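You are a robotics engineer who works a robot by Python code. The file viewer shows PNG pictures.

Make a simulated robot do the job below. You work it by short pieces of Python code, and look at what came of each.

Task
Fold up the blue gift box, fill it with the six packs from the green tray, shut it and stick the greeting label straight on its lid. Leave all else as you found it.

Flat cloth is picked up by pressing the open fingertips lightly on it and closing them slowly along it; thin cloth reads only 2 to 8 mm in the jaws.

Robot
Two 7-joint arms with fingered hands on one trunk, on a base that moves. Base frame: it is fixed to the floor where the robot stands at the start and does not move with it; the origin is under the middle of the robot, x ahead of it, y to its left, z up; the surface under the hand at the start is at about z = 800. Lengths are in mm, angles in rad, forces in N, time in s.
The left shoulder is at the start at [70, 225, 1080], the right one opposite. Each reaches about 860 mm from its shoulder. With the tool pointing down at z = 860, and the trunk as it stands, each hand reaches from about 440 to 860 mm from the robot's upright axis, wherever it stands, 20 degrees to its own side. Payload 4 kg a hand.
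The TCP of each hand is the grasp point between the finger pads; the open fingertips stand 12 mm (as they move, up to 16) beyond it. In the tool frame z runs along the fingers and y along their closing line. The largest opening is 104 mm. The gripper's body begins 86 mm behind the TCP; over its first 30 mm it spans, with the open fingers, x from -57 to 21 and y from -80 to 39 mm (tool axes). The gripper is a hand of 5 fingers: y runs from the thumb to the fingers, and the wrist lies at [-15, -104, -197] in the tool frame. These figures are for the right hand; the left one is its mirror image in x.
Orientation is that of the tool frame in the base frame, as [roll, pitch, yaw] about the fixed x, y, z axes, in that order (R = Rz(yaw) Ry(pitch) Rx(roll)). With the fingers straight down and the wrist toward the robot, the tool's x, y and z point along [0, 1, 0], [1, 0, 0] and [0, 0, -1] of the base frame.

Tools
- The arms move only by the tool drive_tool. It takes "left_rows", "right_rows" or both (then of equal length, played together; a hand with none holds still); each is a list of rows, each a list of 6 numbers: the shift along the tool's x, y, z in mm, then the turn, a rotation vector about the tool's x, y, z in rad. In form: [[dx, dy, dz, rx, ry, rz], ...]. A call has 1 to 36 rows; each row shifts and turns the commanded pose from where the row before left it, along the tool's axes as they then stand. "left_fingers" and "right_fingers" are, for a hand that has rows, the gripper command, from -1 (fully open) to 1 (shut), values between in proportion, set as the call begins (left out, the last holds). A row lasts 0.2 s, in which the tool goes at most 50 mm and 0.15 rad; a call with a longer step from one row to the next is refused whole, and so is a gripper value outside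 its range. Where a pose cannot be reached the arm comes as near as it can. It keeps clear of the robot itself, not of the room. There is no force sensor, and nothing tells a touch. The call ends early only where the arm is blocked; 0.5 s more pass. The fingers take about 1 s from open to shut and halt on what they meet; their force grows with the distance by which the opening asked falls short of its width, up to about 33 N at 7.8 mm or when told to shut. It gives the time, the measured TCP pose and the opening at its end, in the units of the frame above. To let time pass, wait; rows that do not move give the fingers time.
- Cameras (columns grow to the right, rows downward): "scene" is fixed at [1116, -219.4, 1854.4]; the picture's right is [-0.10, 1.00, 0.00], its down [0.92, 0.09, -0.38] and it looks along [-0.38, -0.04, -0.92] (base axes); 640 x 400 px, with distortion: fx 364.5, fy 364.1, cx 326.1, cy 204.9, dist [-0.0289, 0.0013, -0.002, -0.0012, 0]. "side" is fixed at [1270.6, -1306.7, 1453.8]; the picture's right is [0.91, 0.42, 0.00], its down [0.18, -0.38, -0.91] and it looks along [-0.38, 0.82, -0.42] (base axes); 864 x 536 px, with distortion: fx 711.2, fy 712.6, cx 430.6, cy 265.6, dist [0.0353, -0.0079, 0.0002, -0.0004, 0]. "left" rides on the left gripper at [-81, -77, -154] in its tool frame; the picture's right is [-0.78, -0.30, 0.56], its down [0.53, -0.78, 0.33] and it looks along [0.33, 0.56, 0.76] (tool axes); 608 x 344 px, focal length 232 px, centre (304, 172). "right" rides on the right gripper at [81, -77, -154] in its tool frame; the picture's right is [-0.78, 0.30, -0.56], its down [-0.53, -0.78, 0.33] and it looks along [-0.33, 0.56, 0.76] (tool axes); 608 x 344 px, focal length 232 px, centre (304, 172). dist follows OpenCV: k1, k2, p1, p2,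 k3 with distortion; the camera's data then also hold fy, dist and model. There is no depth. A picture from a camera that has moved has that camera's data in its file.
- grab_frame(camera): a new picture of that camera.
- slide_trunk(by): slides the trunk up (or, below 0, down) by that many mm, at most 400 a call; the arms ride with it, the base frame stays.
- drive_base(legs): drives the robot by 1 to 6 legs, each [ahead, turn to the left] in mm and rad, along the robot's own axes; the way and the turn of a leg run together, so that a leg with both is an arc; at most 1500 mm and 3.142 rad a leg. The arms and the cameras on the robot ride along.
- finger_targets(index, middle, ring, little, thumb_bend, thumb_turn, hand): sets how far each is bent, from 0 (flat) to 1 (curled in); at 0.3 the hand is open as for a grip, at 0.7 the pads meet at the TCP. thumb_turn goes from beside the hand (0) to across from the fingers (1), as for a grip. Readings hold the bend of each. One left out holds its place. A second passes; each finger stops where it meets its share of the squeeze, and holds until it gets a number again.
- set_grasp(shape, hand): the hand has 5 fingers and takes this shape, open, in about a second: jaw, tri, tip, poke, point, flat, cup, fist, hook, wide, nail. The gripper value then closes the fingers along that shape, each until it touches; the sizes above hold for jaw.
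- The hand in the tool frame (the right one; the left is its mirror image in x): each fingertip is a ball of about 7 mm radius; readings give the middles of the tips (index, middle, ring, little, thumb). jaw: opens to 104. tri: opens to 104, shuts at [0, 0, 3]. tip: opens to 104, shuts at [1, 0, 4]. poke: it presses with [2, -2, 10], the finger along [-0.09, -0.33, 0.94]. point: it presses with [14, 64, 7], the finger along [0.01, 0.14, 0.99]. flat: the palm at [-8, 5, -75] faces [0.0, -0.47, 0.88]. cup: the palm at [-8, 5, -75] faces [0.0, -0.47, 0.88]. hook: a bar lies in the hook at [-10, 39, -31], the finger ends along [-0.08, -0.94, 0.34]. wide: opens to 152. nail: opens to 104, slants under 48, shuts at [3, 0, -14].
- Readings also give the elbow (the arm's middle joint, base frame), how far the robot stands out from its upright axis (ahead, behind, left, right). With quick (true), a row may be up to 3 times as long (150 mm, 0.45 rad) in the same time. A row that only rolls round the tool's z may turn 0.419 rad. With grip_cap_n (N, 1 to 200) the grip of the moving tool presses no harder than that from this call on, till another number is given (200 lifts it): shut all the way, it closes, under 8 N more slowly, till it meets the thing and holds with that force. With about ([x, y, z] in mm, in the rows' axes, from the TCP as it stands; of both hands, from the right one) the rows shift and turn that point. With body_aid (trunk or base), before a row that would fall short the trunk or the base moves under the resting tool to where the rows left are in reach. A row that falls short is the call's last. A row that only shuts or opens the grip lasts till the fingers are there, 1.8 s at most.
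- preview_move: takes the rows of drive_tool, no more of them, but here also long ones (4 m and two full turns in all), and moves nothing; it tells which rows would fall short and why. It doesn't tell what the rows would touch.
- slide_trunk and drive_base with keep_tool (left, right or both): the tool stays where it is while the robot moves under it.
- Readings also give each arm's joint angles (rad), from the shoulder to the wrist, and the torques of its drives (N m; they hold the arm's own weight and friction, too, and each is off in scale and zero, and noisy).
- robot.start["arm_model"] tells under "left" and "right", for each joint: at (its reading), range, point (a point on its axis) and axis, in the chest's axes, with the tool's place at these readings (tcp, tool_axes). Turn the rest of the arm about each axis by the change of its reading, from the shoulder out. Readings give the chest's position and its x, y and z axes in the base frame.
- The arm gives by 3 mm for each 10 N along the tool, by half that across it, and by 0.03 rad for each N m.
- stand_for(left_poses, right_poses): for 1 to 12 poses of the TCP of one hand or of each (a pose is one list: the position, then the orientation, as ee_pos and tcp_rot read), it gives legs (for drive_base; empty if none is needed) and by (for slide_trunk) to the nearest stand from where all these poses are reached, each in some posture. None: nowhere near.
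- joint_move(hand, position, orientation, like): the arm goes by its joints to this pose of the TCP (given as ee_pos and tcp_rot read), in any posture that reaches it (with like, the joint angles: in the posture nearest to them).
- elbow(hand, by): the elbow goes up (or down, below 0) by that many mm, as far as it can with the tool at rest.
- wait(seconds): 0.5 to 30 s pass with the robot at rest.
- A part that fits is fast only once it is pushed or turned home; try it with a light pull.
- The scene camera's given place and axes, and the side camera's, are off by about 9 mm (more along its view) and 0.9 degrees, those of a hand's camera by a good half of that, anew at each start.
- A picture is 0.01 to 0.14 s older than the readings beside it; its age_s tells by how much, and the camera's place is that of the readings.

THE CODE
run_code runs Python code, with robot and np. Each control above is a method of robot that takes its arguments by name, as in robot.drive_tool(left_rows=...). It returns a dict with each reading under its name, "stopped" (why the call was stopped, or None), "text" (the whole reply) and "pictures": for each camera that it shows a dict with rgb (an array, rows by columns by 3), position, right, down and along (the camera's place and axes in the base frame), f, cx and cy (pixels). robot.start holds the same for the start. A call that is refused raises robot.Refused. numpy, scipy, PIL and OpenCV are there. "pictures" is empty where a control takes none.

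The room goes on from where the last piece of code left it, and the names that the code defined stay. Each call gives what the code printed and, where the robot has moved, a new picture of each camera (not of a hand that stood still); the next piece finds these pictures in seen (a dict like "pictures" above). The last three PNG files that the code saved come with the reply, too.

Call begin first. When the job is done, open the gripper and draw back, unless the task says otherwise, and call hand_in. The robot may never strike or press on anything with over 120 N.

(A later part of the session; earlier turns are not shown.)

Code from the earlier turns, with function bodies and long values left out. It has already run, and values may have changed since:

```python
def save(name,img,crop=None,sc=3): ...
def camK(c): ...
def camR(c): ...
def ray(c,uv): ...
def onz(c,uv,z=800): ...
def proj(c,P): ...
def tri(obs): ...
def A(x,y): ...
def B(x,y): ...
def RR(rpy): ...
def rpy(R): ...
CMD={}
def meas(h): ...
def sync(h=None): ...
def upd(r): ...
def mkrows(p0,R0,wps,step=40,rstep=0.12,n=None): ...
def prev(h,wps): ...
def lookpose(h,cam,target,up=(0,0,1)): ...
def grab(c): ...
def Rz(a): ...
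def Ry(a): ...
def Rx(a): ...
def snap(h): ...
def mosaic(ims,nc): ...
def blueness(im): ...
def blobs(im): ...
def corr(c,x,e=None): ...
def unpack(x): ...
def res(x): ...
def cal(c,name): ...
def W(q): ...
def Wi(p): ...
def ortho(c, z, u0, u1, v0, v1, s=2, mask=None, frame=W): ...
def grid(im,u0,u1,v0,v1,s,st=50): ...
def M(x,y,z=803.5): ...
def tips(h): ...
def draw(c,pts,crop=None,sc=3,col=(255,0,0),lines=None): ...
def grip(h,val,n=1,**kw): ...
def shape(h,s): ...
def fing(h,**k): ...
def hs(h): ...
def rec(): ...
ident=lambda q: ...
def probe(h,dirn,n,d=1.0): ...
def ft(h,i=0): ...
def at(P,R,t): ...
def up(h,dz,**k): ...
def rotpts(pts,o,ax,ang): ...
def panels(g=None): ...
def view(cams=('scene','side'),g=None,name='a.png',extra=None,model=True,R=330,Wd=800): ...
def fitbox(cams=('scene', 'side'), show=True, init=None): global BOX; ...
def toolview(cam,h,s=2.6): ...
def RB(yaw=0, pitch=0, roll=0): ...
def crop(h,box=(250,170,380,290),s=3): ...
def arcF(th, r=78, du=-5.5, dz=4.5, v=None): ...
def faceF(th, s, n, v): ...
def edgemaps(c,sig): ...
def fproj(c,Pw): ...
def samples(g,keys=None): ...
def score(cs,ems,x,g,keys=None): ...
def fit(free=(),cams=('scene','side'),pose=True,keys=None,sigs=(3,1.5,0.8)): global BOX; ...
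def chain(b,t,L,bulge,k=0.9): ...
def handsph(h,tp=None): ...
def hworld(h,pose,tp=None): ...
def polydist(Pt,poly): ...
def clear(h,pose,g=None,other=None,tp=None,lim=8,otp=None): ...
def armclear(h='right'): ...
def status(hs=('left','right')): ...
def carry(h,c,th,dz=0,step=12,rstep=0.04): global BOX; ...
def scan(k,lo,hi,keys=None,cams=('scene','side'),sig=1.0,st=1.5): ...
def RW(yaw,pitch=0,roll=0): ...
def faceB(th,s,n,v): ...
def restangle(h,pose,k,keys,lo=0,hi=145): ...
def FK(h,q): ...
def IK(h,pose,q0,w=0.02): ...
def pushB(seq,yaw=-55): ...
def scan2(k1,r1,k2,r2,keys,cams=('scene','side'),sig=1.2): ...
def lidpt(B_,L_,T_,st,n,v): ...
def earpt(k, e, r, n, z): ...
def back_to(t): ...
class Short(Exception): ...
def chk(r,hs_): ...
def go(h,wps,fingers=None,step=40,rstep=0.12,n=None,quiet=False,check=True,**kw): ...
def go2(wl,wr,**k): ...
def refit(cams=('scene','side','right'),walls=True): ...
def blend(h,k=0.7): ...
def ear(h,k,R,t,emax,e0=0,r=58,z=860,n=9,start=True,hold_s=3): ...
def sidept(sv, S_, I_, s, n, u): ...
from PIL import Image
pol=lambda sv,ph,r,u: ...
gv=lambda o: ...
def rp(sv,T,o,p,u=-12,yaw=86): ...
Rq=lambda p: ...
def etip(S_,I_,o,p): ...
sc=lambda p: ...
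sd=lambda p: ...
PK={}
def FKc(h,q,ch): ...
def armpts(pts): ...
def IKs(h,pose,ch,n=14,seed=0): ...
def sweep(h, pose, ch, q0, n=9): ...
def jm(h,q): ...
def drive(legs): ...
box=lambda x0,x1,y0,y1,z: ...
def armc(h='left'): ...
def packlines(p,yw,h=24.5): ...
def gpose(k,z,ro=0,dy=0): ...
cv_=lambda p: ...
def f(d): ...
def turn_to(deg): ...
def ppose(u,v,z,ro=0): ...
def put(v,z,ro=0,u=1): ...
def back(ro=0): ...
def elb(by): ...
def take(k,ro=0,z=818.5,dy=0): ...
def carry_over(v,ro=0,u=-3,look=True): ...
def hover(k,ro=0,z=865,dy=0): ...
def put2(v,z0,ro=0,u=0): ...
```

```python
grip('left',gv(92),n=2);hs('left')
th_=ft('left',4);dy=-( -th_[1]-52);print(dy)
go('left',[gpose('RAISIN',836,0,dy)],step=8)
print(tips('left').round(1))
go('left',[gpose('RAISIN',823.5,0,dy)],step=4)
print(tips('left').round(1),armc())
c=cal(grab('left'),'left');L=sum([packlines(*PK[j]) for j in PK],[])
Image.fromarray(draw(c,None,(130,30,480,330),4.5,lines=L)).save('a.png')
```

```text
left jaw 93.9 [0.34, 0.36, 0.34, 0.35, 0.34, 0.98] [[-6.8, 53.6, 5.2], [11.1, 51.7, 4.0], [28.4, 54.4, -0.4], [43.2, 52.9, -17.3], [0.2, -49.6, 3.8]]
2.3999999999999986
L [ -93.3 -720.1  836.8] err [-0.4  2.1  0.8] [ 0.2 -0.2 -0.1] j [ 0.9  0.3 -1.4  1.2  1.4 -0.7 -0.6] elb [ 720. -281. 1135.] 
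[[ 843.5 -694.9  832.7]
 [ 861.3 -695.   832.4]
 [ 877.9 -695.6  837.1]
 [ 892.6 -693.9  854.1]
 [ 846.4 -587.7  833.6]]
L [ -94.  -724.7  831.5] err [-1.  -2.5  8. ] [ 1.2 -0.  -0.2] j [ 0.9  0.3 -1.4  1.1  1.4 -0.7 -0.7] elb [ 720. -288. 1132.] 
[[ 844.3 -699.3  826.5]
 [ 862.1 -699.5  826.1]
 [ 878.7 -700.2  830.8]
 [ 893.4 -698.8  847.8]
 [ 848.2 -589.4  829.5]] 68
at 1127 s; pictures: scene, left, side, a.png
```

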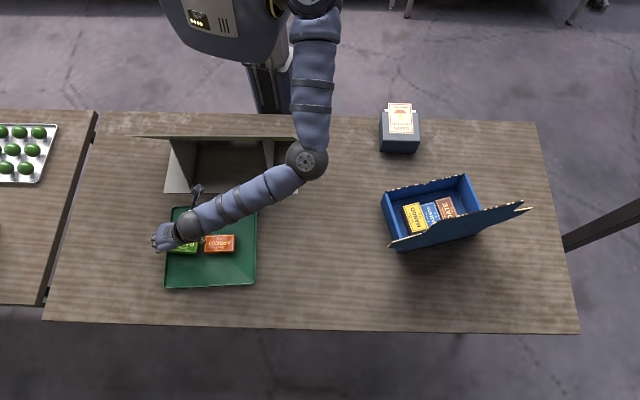

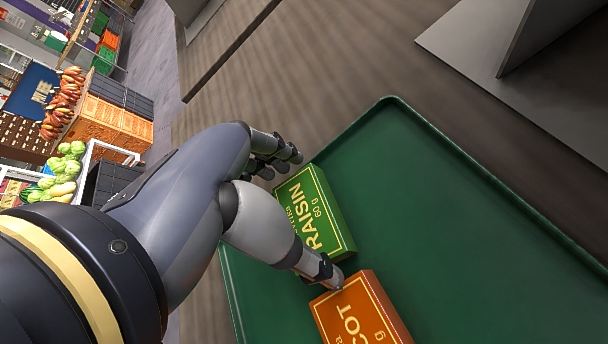

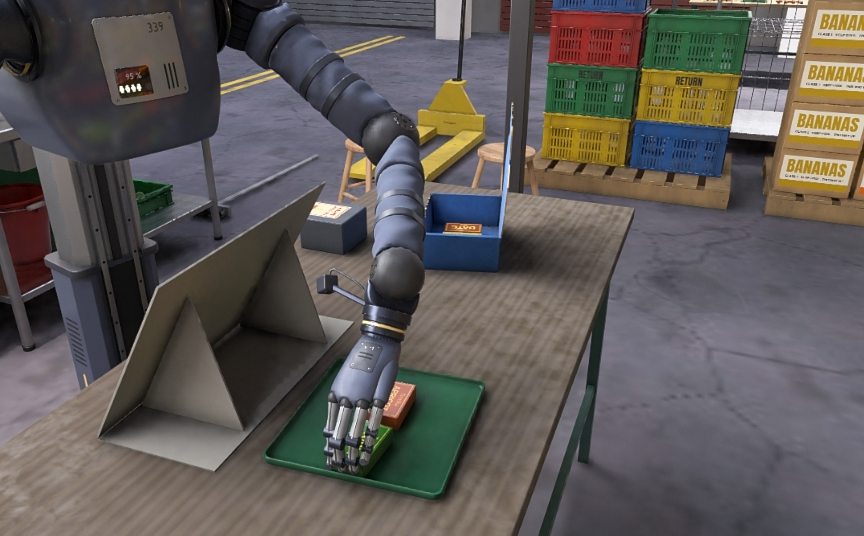

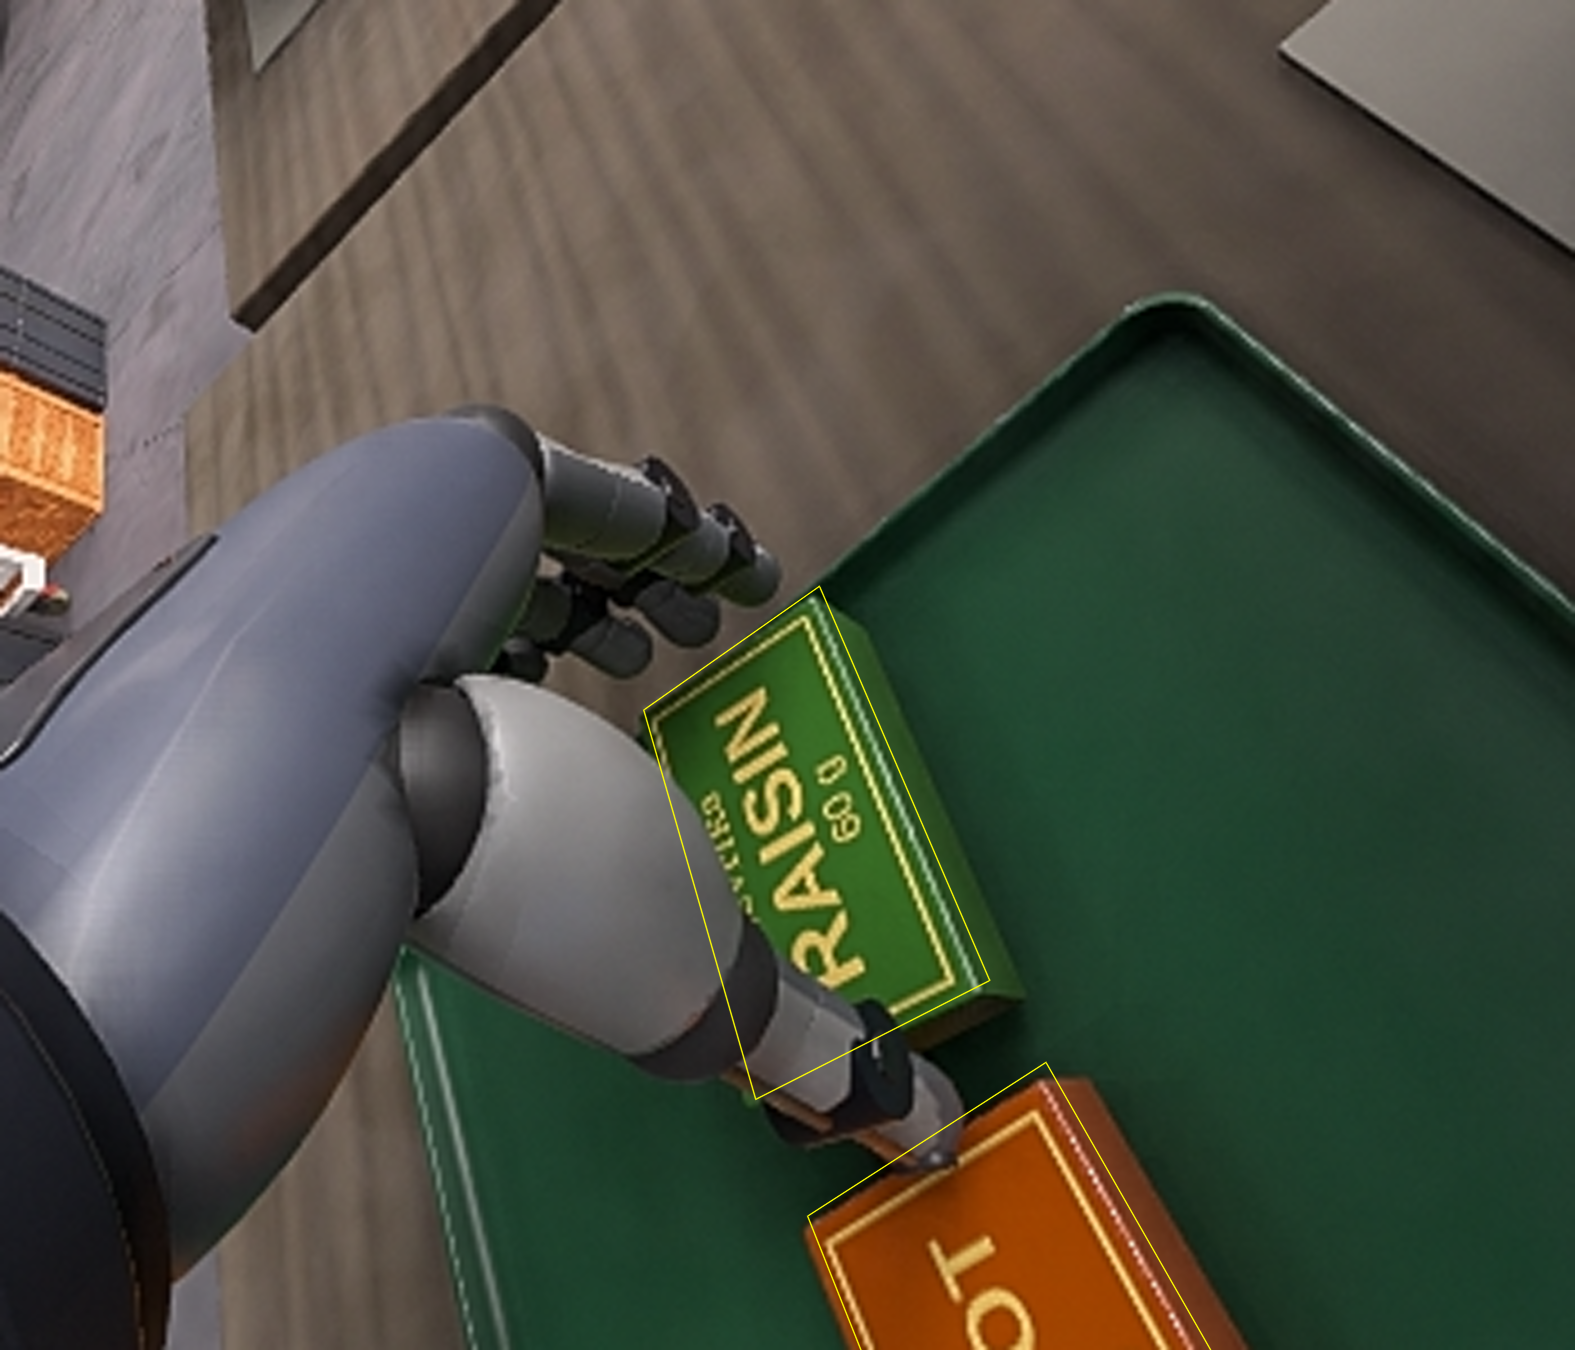

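```python
go('left',[gpose('RAISIN',840,0,dy)],step=8,quiet=True)
t=tips('left')[4];print(t)
p,R=CMD['left'];p=p+(0,-594.3-t[1],0)
go('left',[(p,R)],quiet=True);t=tips('left')[4];print(t)
p=p+(0,0.7*(-594.3-t[1]),0)
go('left',[(np.r_[p[:2],830],R)],step=5,quiet=True)
go('left',[(np.r_[p[:2],823.5],R)],step=3.5)
print(tips('left').round(1),armc())
c=cal(grab('left'),'left');L=sum([packlines(*PK[j]) for j in PK],[])
Image.fromarray(draw(c,None,(130,30,480,330),4.5,lines=L)).save('a.png')
```

```text
[ 847.5 -590.7  838.4]
[ 847.7 -593.4  838.1]
L [ -96.  -727.5  832.5] err [-1.7 -1.3  9. ] [ 1.  -0.  -0.2] j [ 0.9  0.2 -1.5  1.1  1.4 -0.7 -0.7] elb [ 720. -292. 1132.] 
[[ 843.3 -702.7  827.7]
 [ 861.1 -702.9  827.3]
 [ 877.7 -703.6  832. ]
 [ 892.4 -702.1  849. ]
 [ 847.4 -592.7  831.7]] 69
at 1130 s; pictures: scene, left, side, a.png
```

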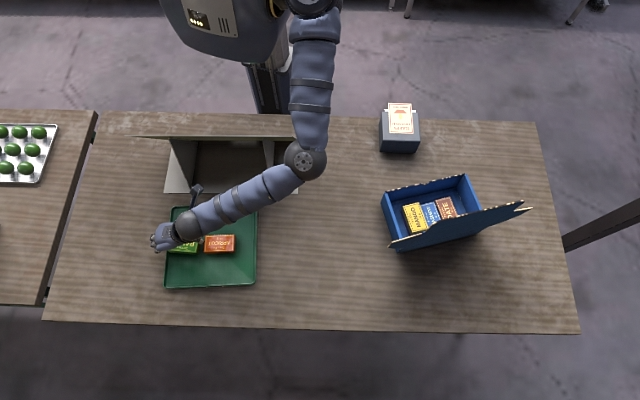

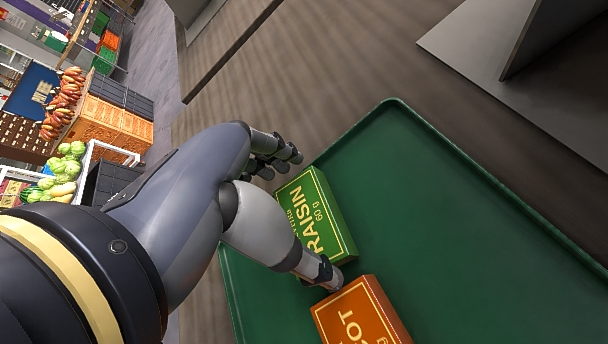

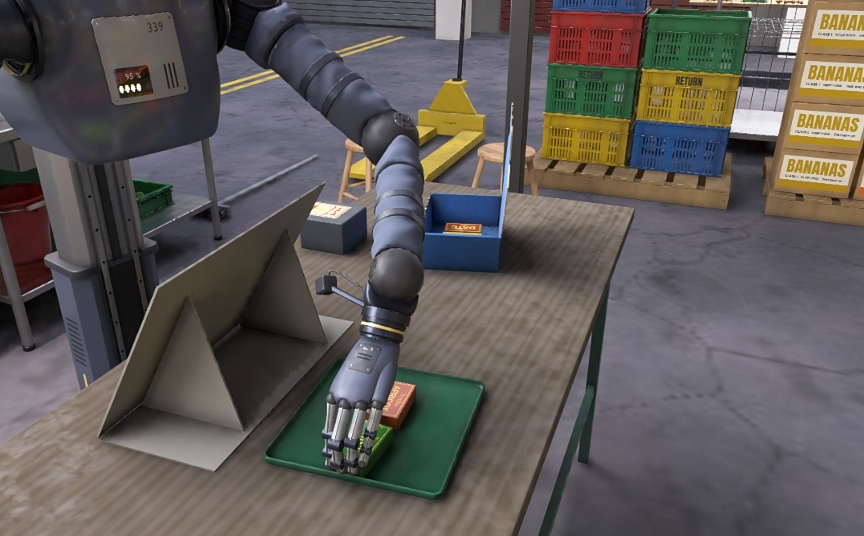

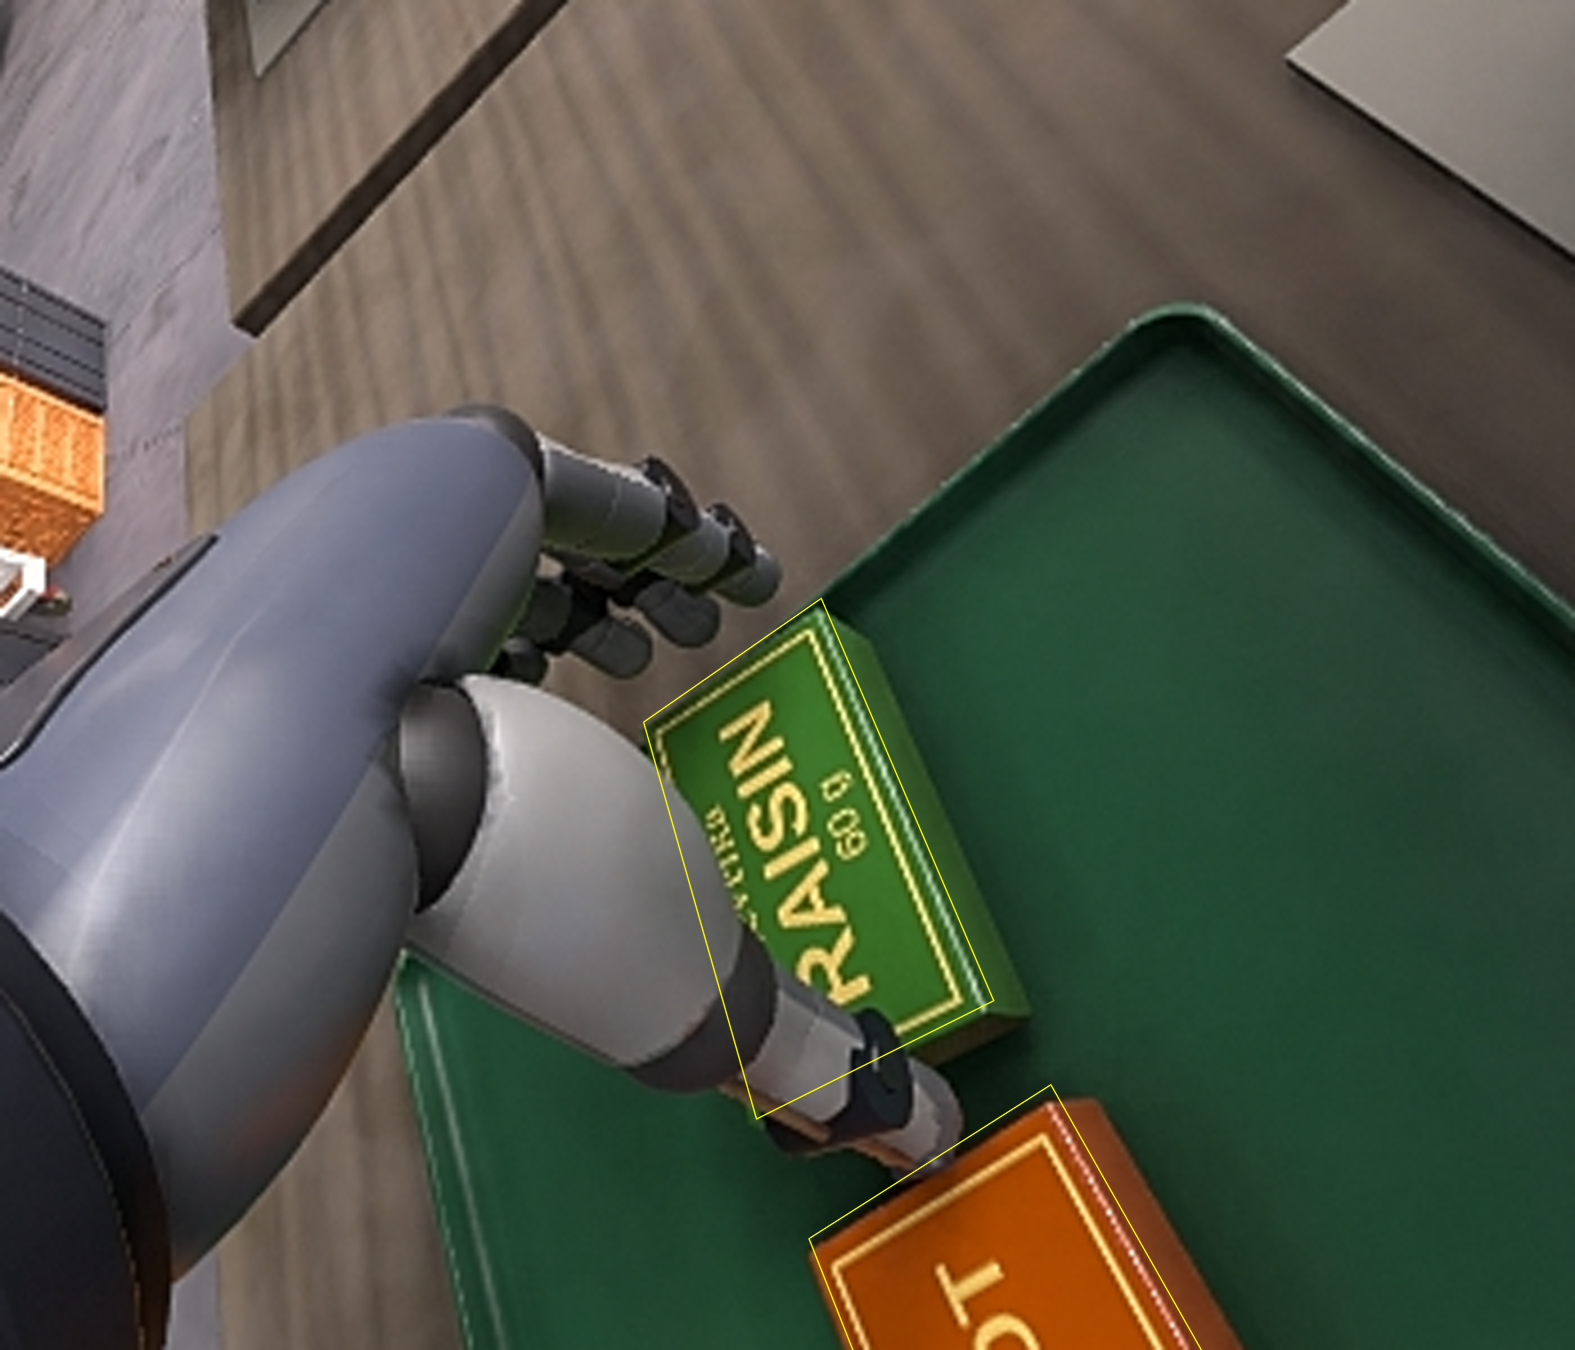

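```python
p,R=CMD['left']
go('left',[(np.r_[p[:2],840],R)],step=8,quiet=True);t=tips('left')[4];print(t)
p=np.r_[p[0]+2,p[1]+(-597.3-t[1]),840]
go('left',[(p,R)],quiet=True);t=tips('left')[4];print(t)
p[1]+=0.7*(-597.3-t[1])
for z in (833,829,826,823.5):
    go('left',[(np.r_[p[:2],z],R)],step=4,quiet=True);e=meas('left')[0][2]-z;print(z,round(e,1),tips('left')[4].round(1))
    if e>3.5: break
c=cal(grab('left'),'left');L=sum([packlines(*PK[j]) for j in PK],[])
Image.fromarray(draw(c,None,(130,30,480,330),4.5,lines=L)).save('a.png')
```

```text
[ 847.7 -593.6  840.3]
[ 850.4 -597.6  837.3]
833 0.7 [ 849.7 -597.4  830.9]
829 1.7 [ 849.1 -594.7  828.5]
826 1.4 [ 851.3 -595.9  824. ]
823.5 1.9 [ 850.7 -596.9  822. ]
at 1134 s; pictures: scene, left, side, a.png
```

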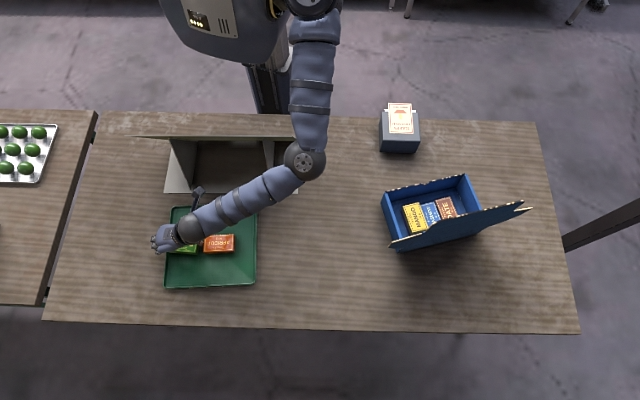

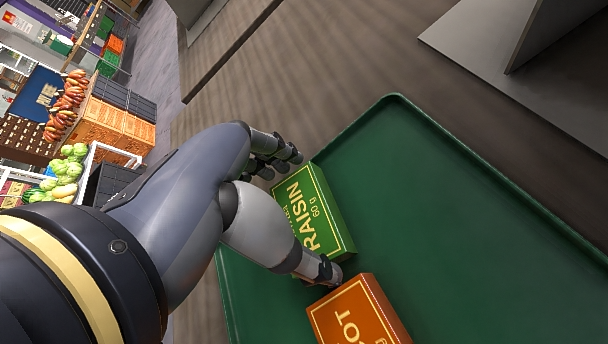

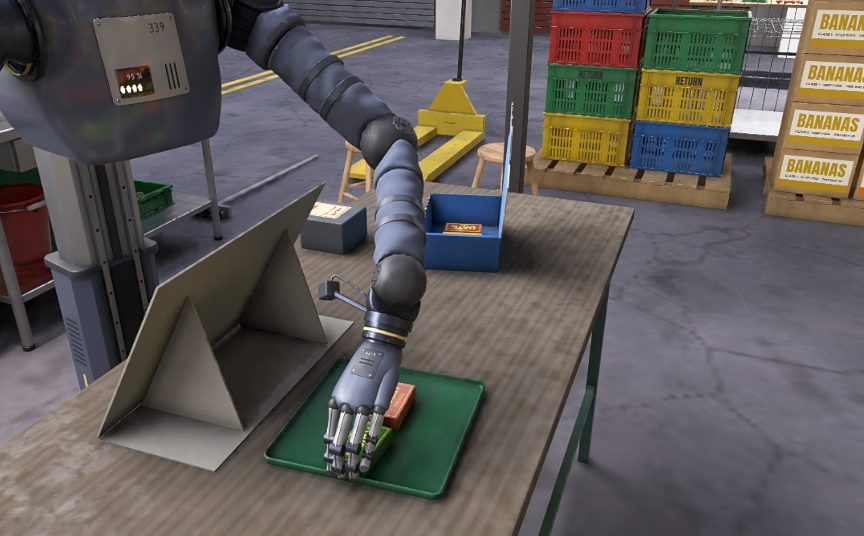

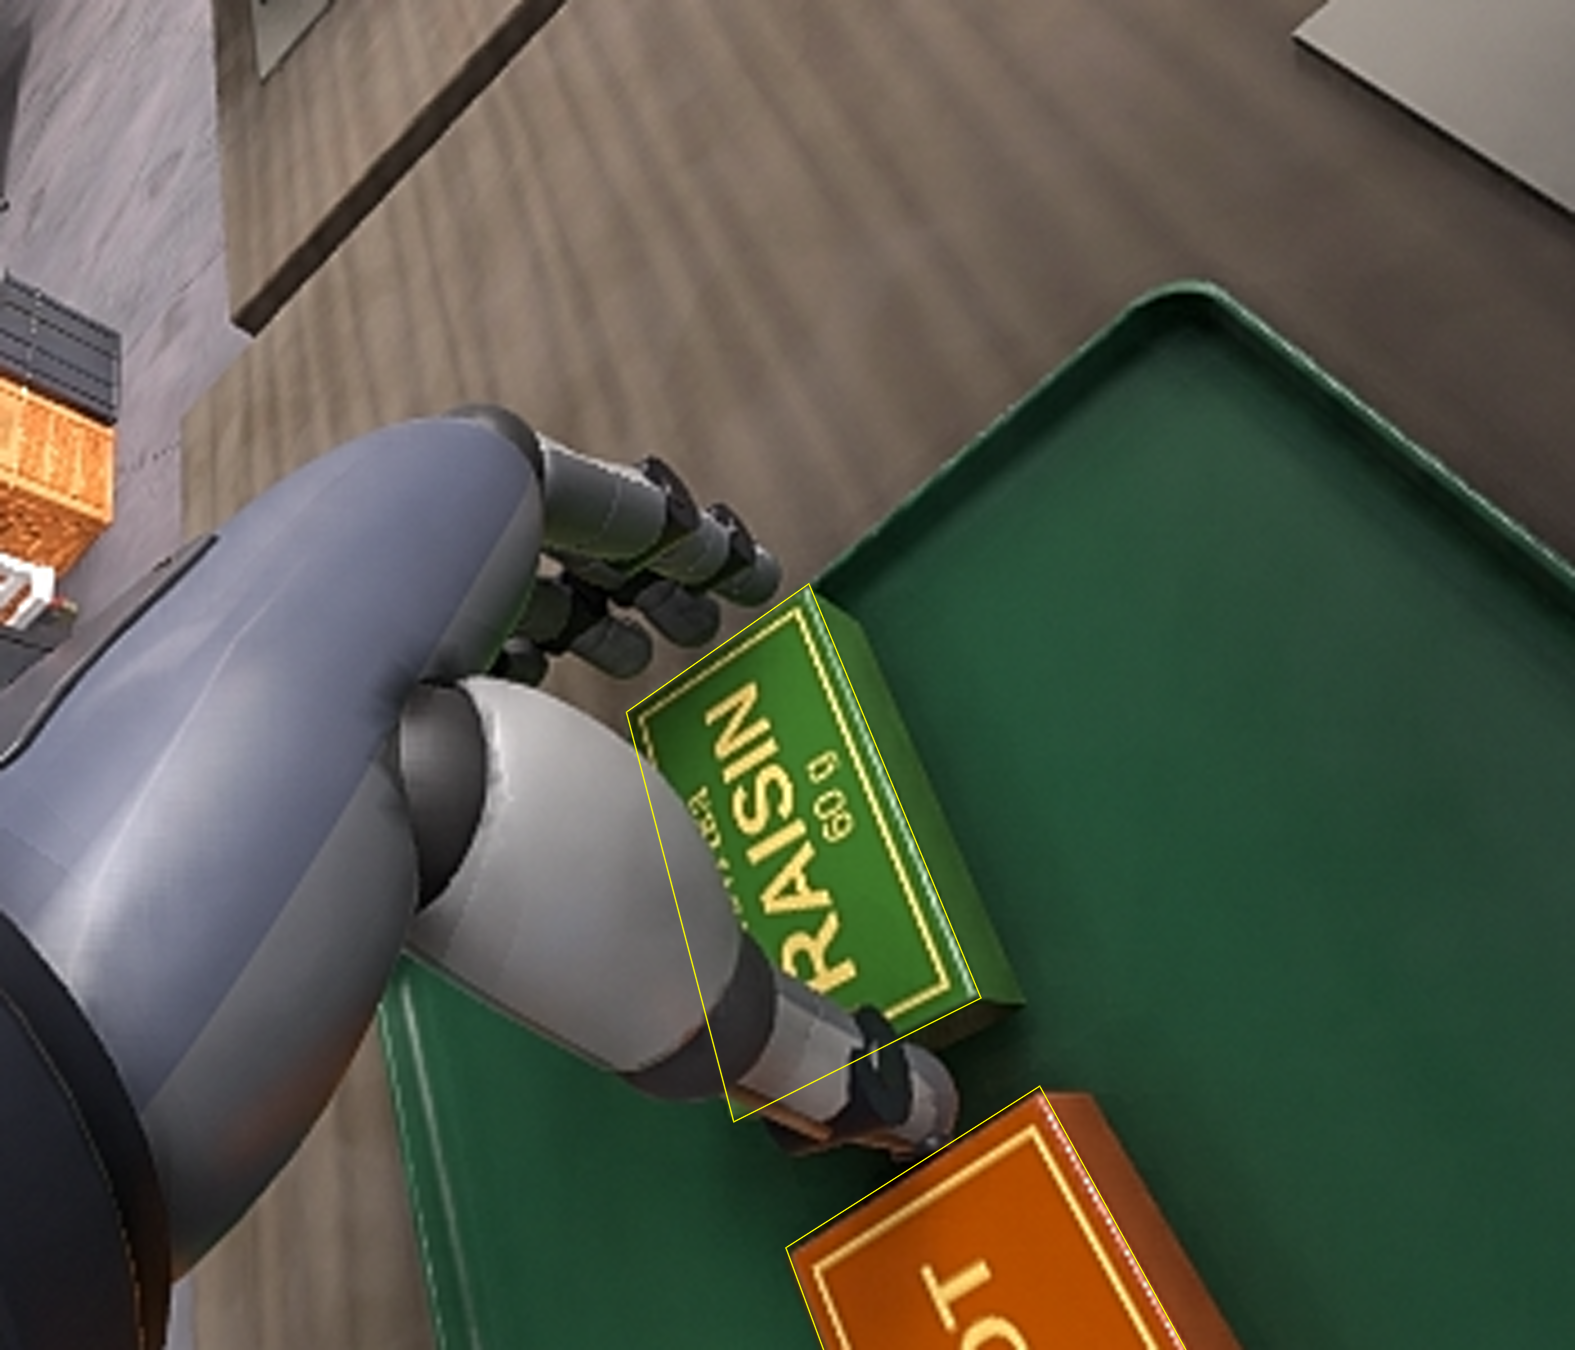

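```python
p,R=CMD['left'];R2=RW(PK['RAISIN'][1]-90,2)
go('left',[(p+(0,0.5,-2),R2)],step=2);print(tips('left').round(1))
go('left',[(p+(0,3.5,-2),R2)],fingers=gv(72),grip_cap_n=10,step=1.5,quiet=True)
grip('left',gv(72),n=3);hs('left');print(tips('left').round(1))
up('left',16,step=6,quiet=True);hs('left')
c=cal(grab('left'),'left');Image.fromarray(draw(c,None,(130,30,480,330),4.5)).save('a.png')
```

```text
L [ -93.3 -729.7  823. ] err [0.2 0.  1.5] [-0.  -0.2 -0.3] j [ 0.9  0.2 -1.4  1.1  1.5 -0.7 -0.8] elb [ 713. -288. 1123.] 
[[ 846.4 -704.   821. ]
 [ 864.2 -704.2  820.6]
 [ 880.8 -704.7  825.4]
 [ 895.5 -702.4  842.3]
 [ 851.1 -596.5  817.7]]
left jaw 81.5 [0.39, 0.39, 0.4, 0.43, 0.38, 0.98] [[-5.8, 46.4, 3.2], [10.7, 48.1, 4.6], [28.2, 46.8, -0.2], [43.0, 45.0, -12.5], [-0.7, -47.6, 3.3]]
[[ 845.7 -692.3  821.1]
 [ 862.3 -693.8  819.8]
 [ 879.7 -692.   824.6]
 [ 894.5 -689.5  836.9]
 [ 849.4 -598.3  817.7]]
left jaw 81.5 [0.39, 0.39, 0.4, 0.43, 0.38, 0.98] [[-5.8, 46.4, 3.2], [10.7, 48.1, 4.6], [28.2, 46.8, -0.2], [43.0, 45.0, -12.5], [0.5, -48.2, 3.0]]
at 1138 s; pictures: scene, left, side, a.png
```

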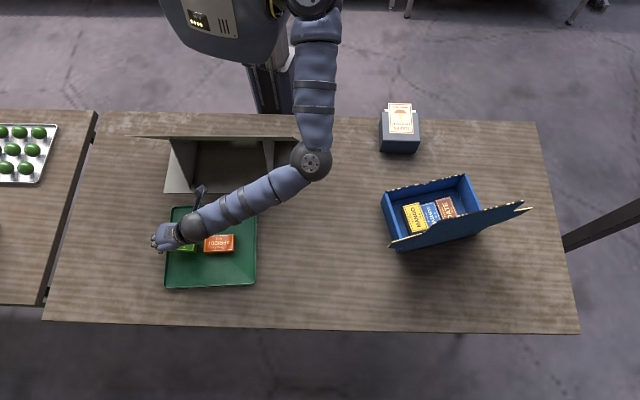

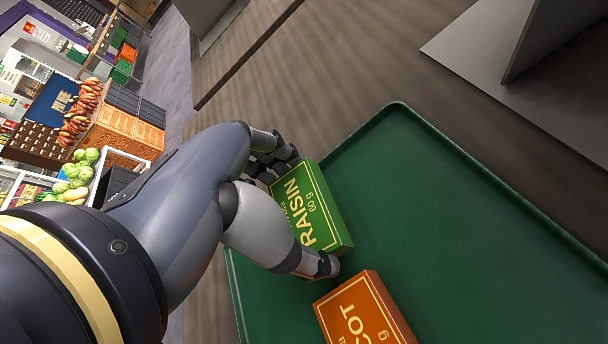

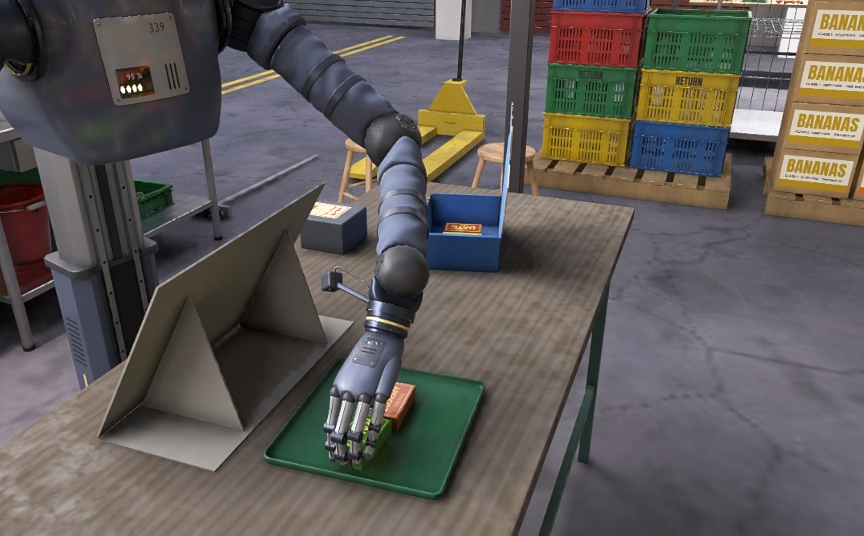

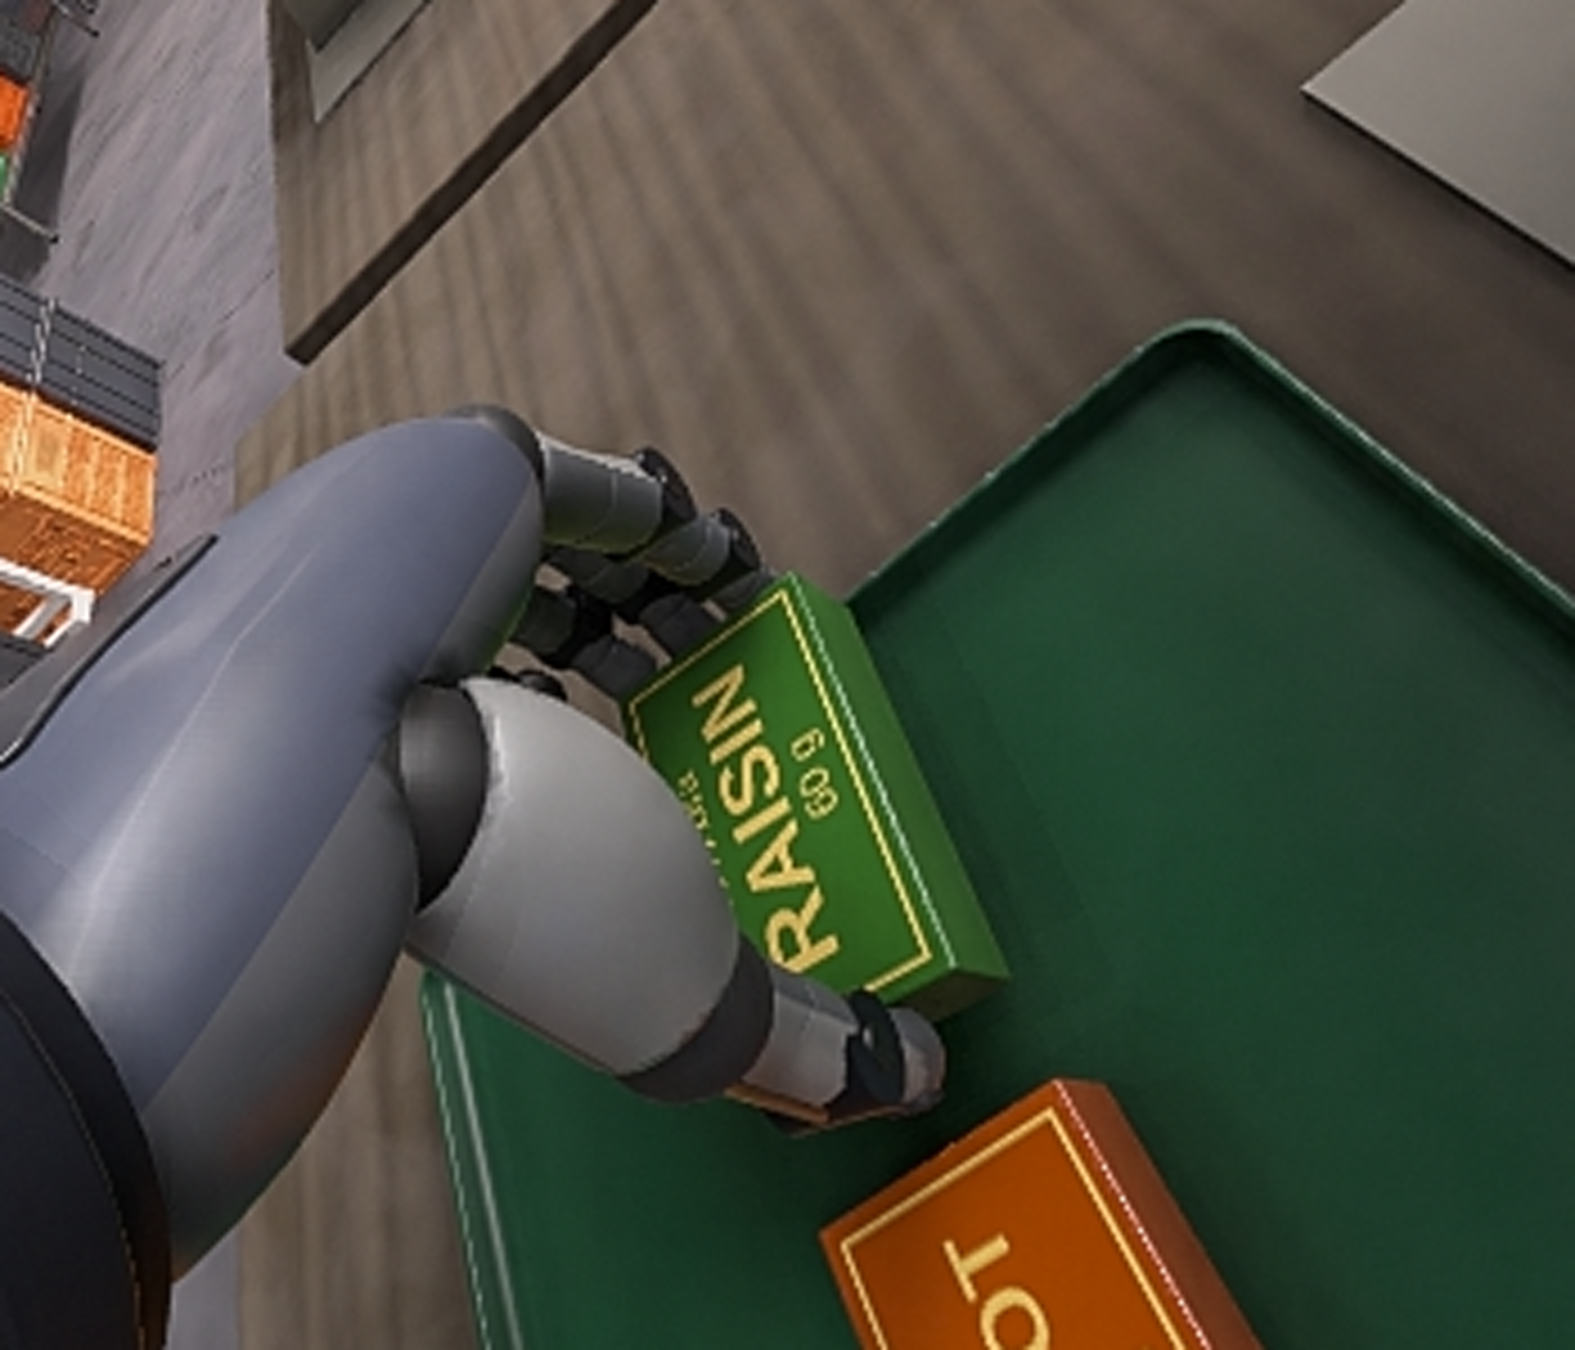

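```python
up('left',30,quiet=True)
carry_over(0,0);hs('left')
put2(0,844.5,0,u=1);del PK['RAISIN']
back(0);hover('APRICOT',0)
```

```text
arm 119
[334.4, -507.1, 0.344] None
L [ -2.5  -4.1 908.6] err [ 0.5  1.9 -1.4] [-0.3 -0.1 -0.2] j [ 0.7  1.2 -1.2  1.6  0.8 -0.6  0.7] elb [ 310.   53. 1232.] 
left jaw 80.0 [0.39, 0.39, 0.39, 0.43, 0.4, 0.99] [[-5.9, 46.9, 3.4], [11.3, 47.9, 4.3], [28.4, 46.7, 0.8], [43.0, 45.0, -12.5], [-0.2, -47.9, 2.8]]
847.5 0.2; 845.75 -0.5; 844.0 0.9; 842.25 2.1; [336.5, -501.3, -0.209] None
arm 160
L [ -70.3 -626.   863.8] err [ 0.1 -1.1 -1.2] [0.1 0.  0.1] j [ 0.9  0.6 -1.4  1.5  1.3 -0.7 -0.4] elb [ 699. -173. 1141.] 
arm 152 112 109
at 1166 s; pictures: scene, right, left, side, b.png, a.png
```

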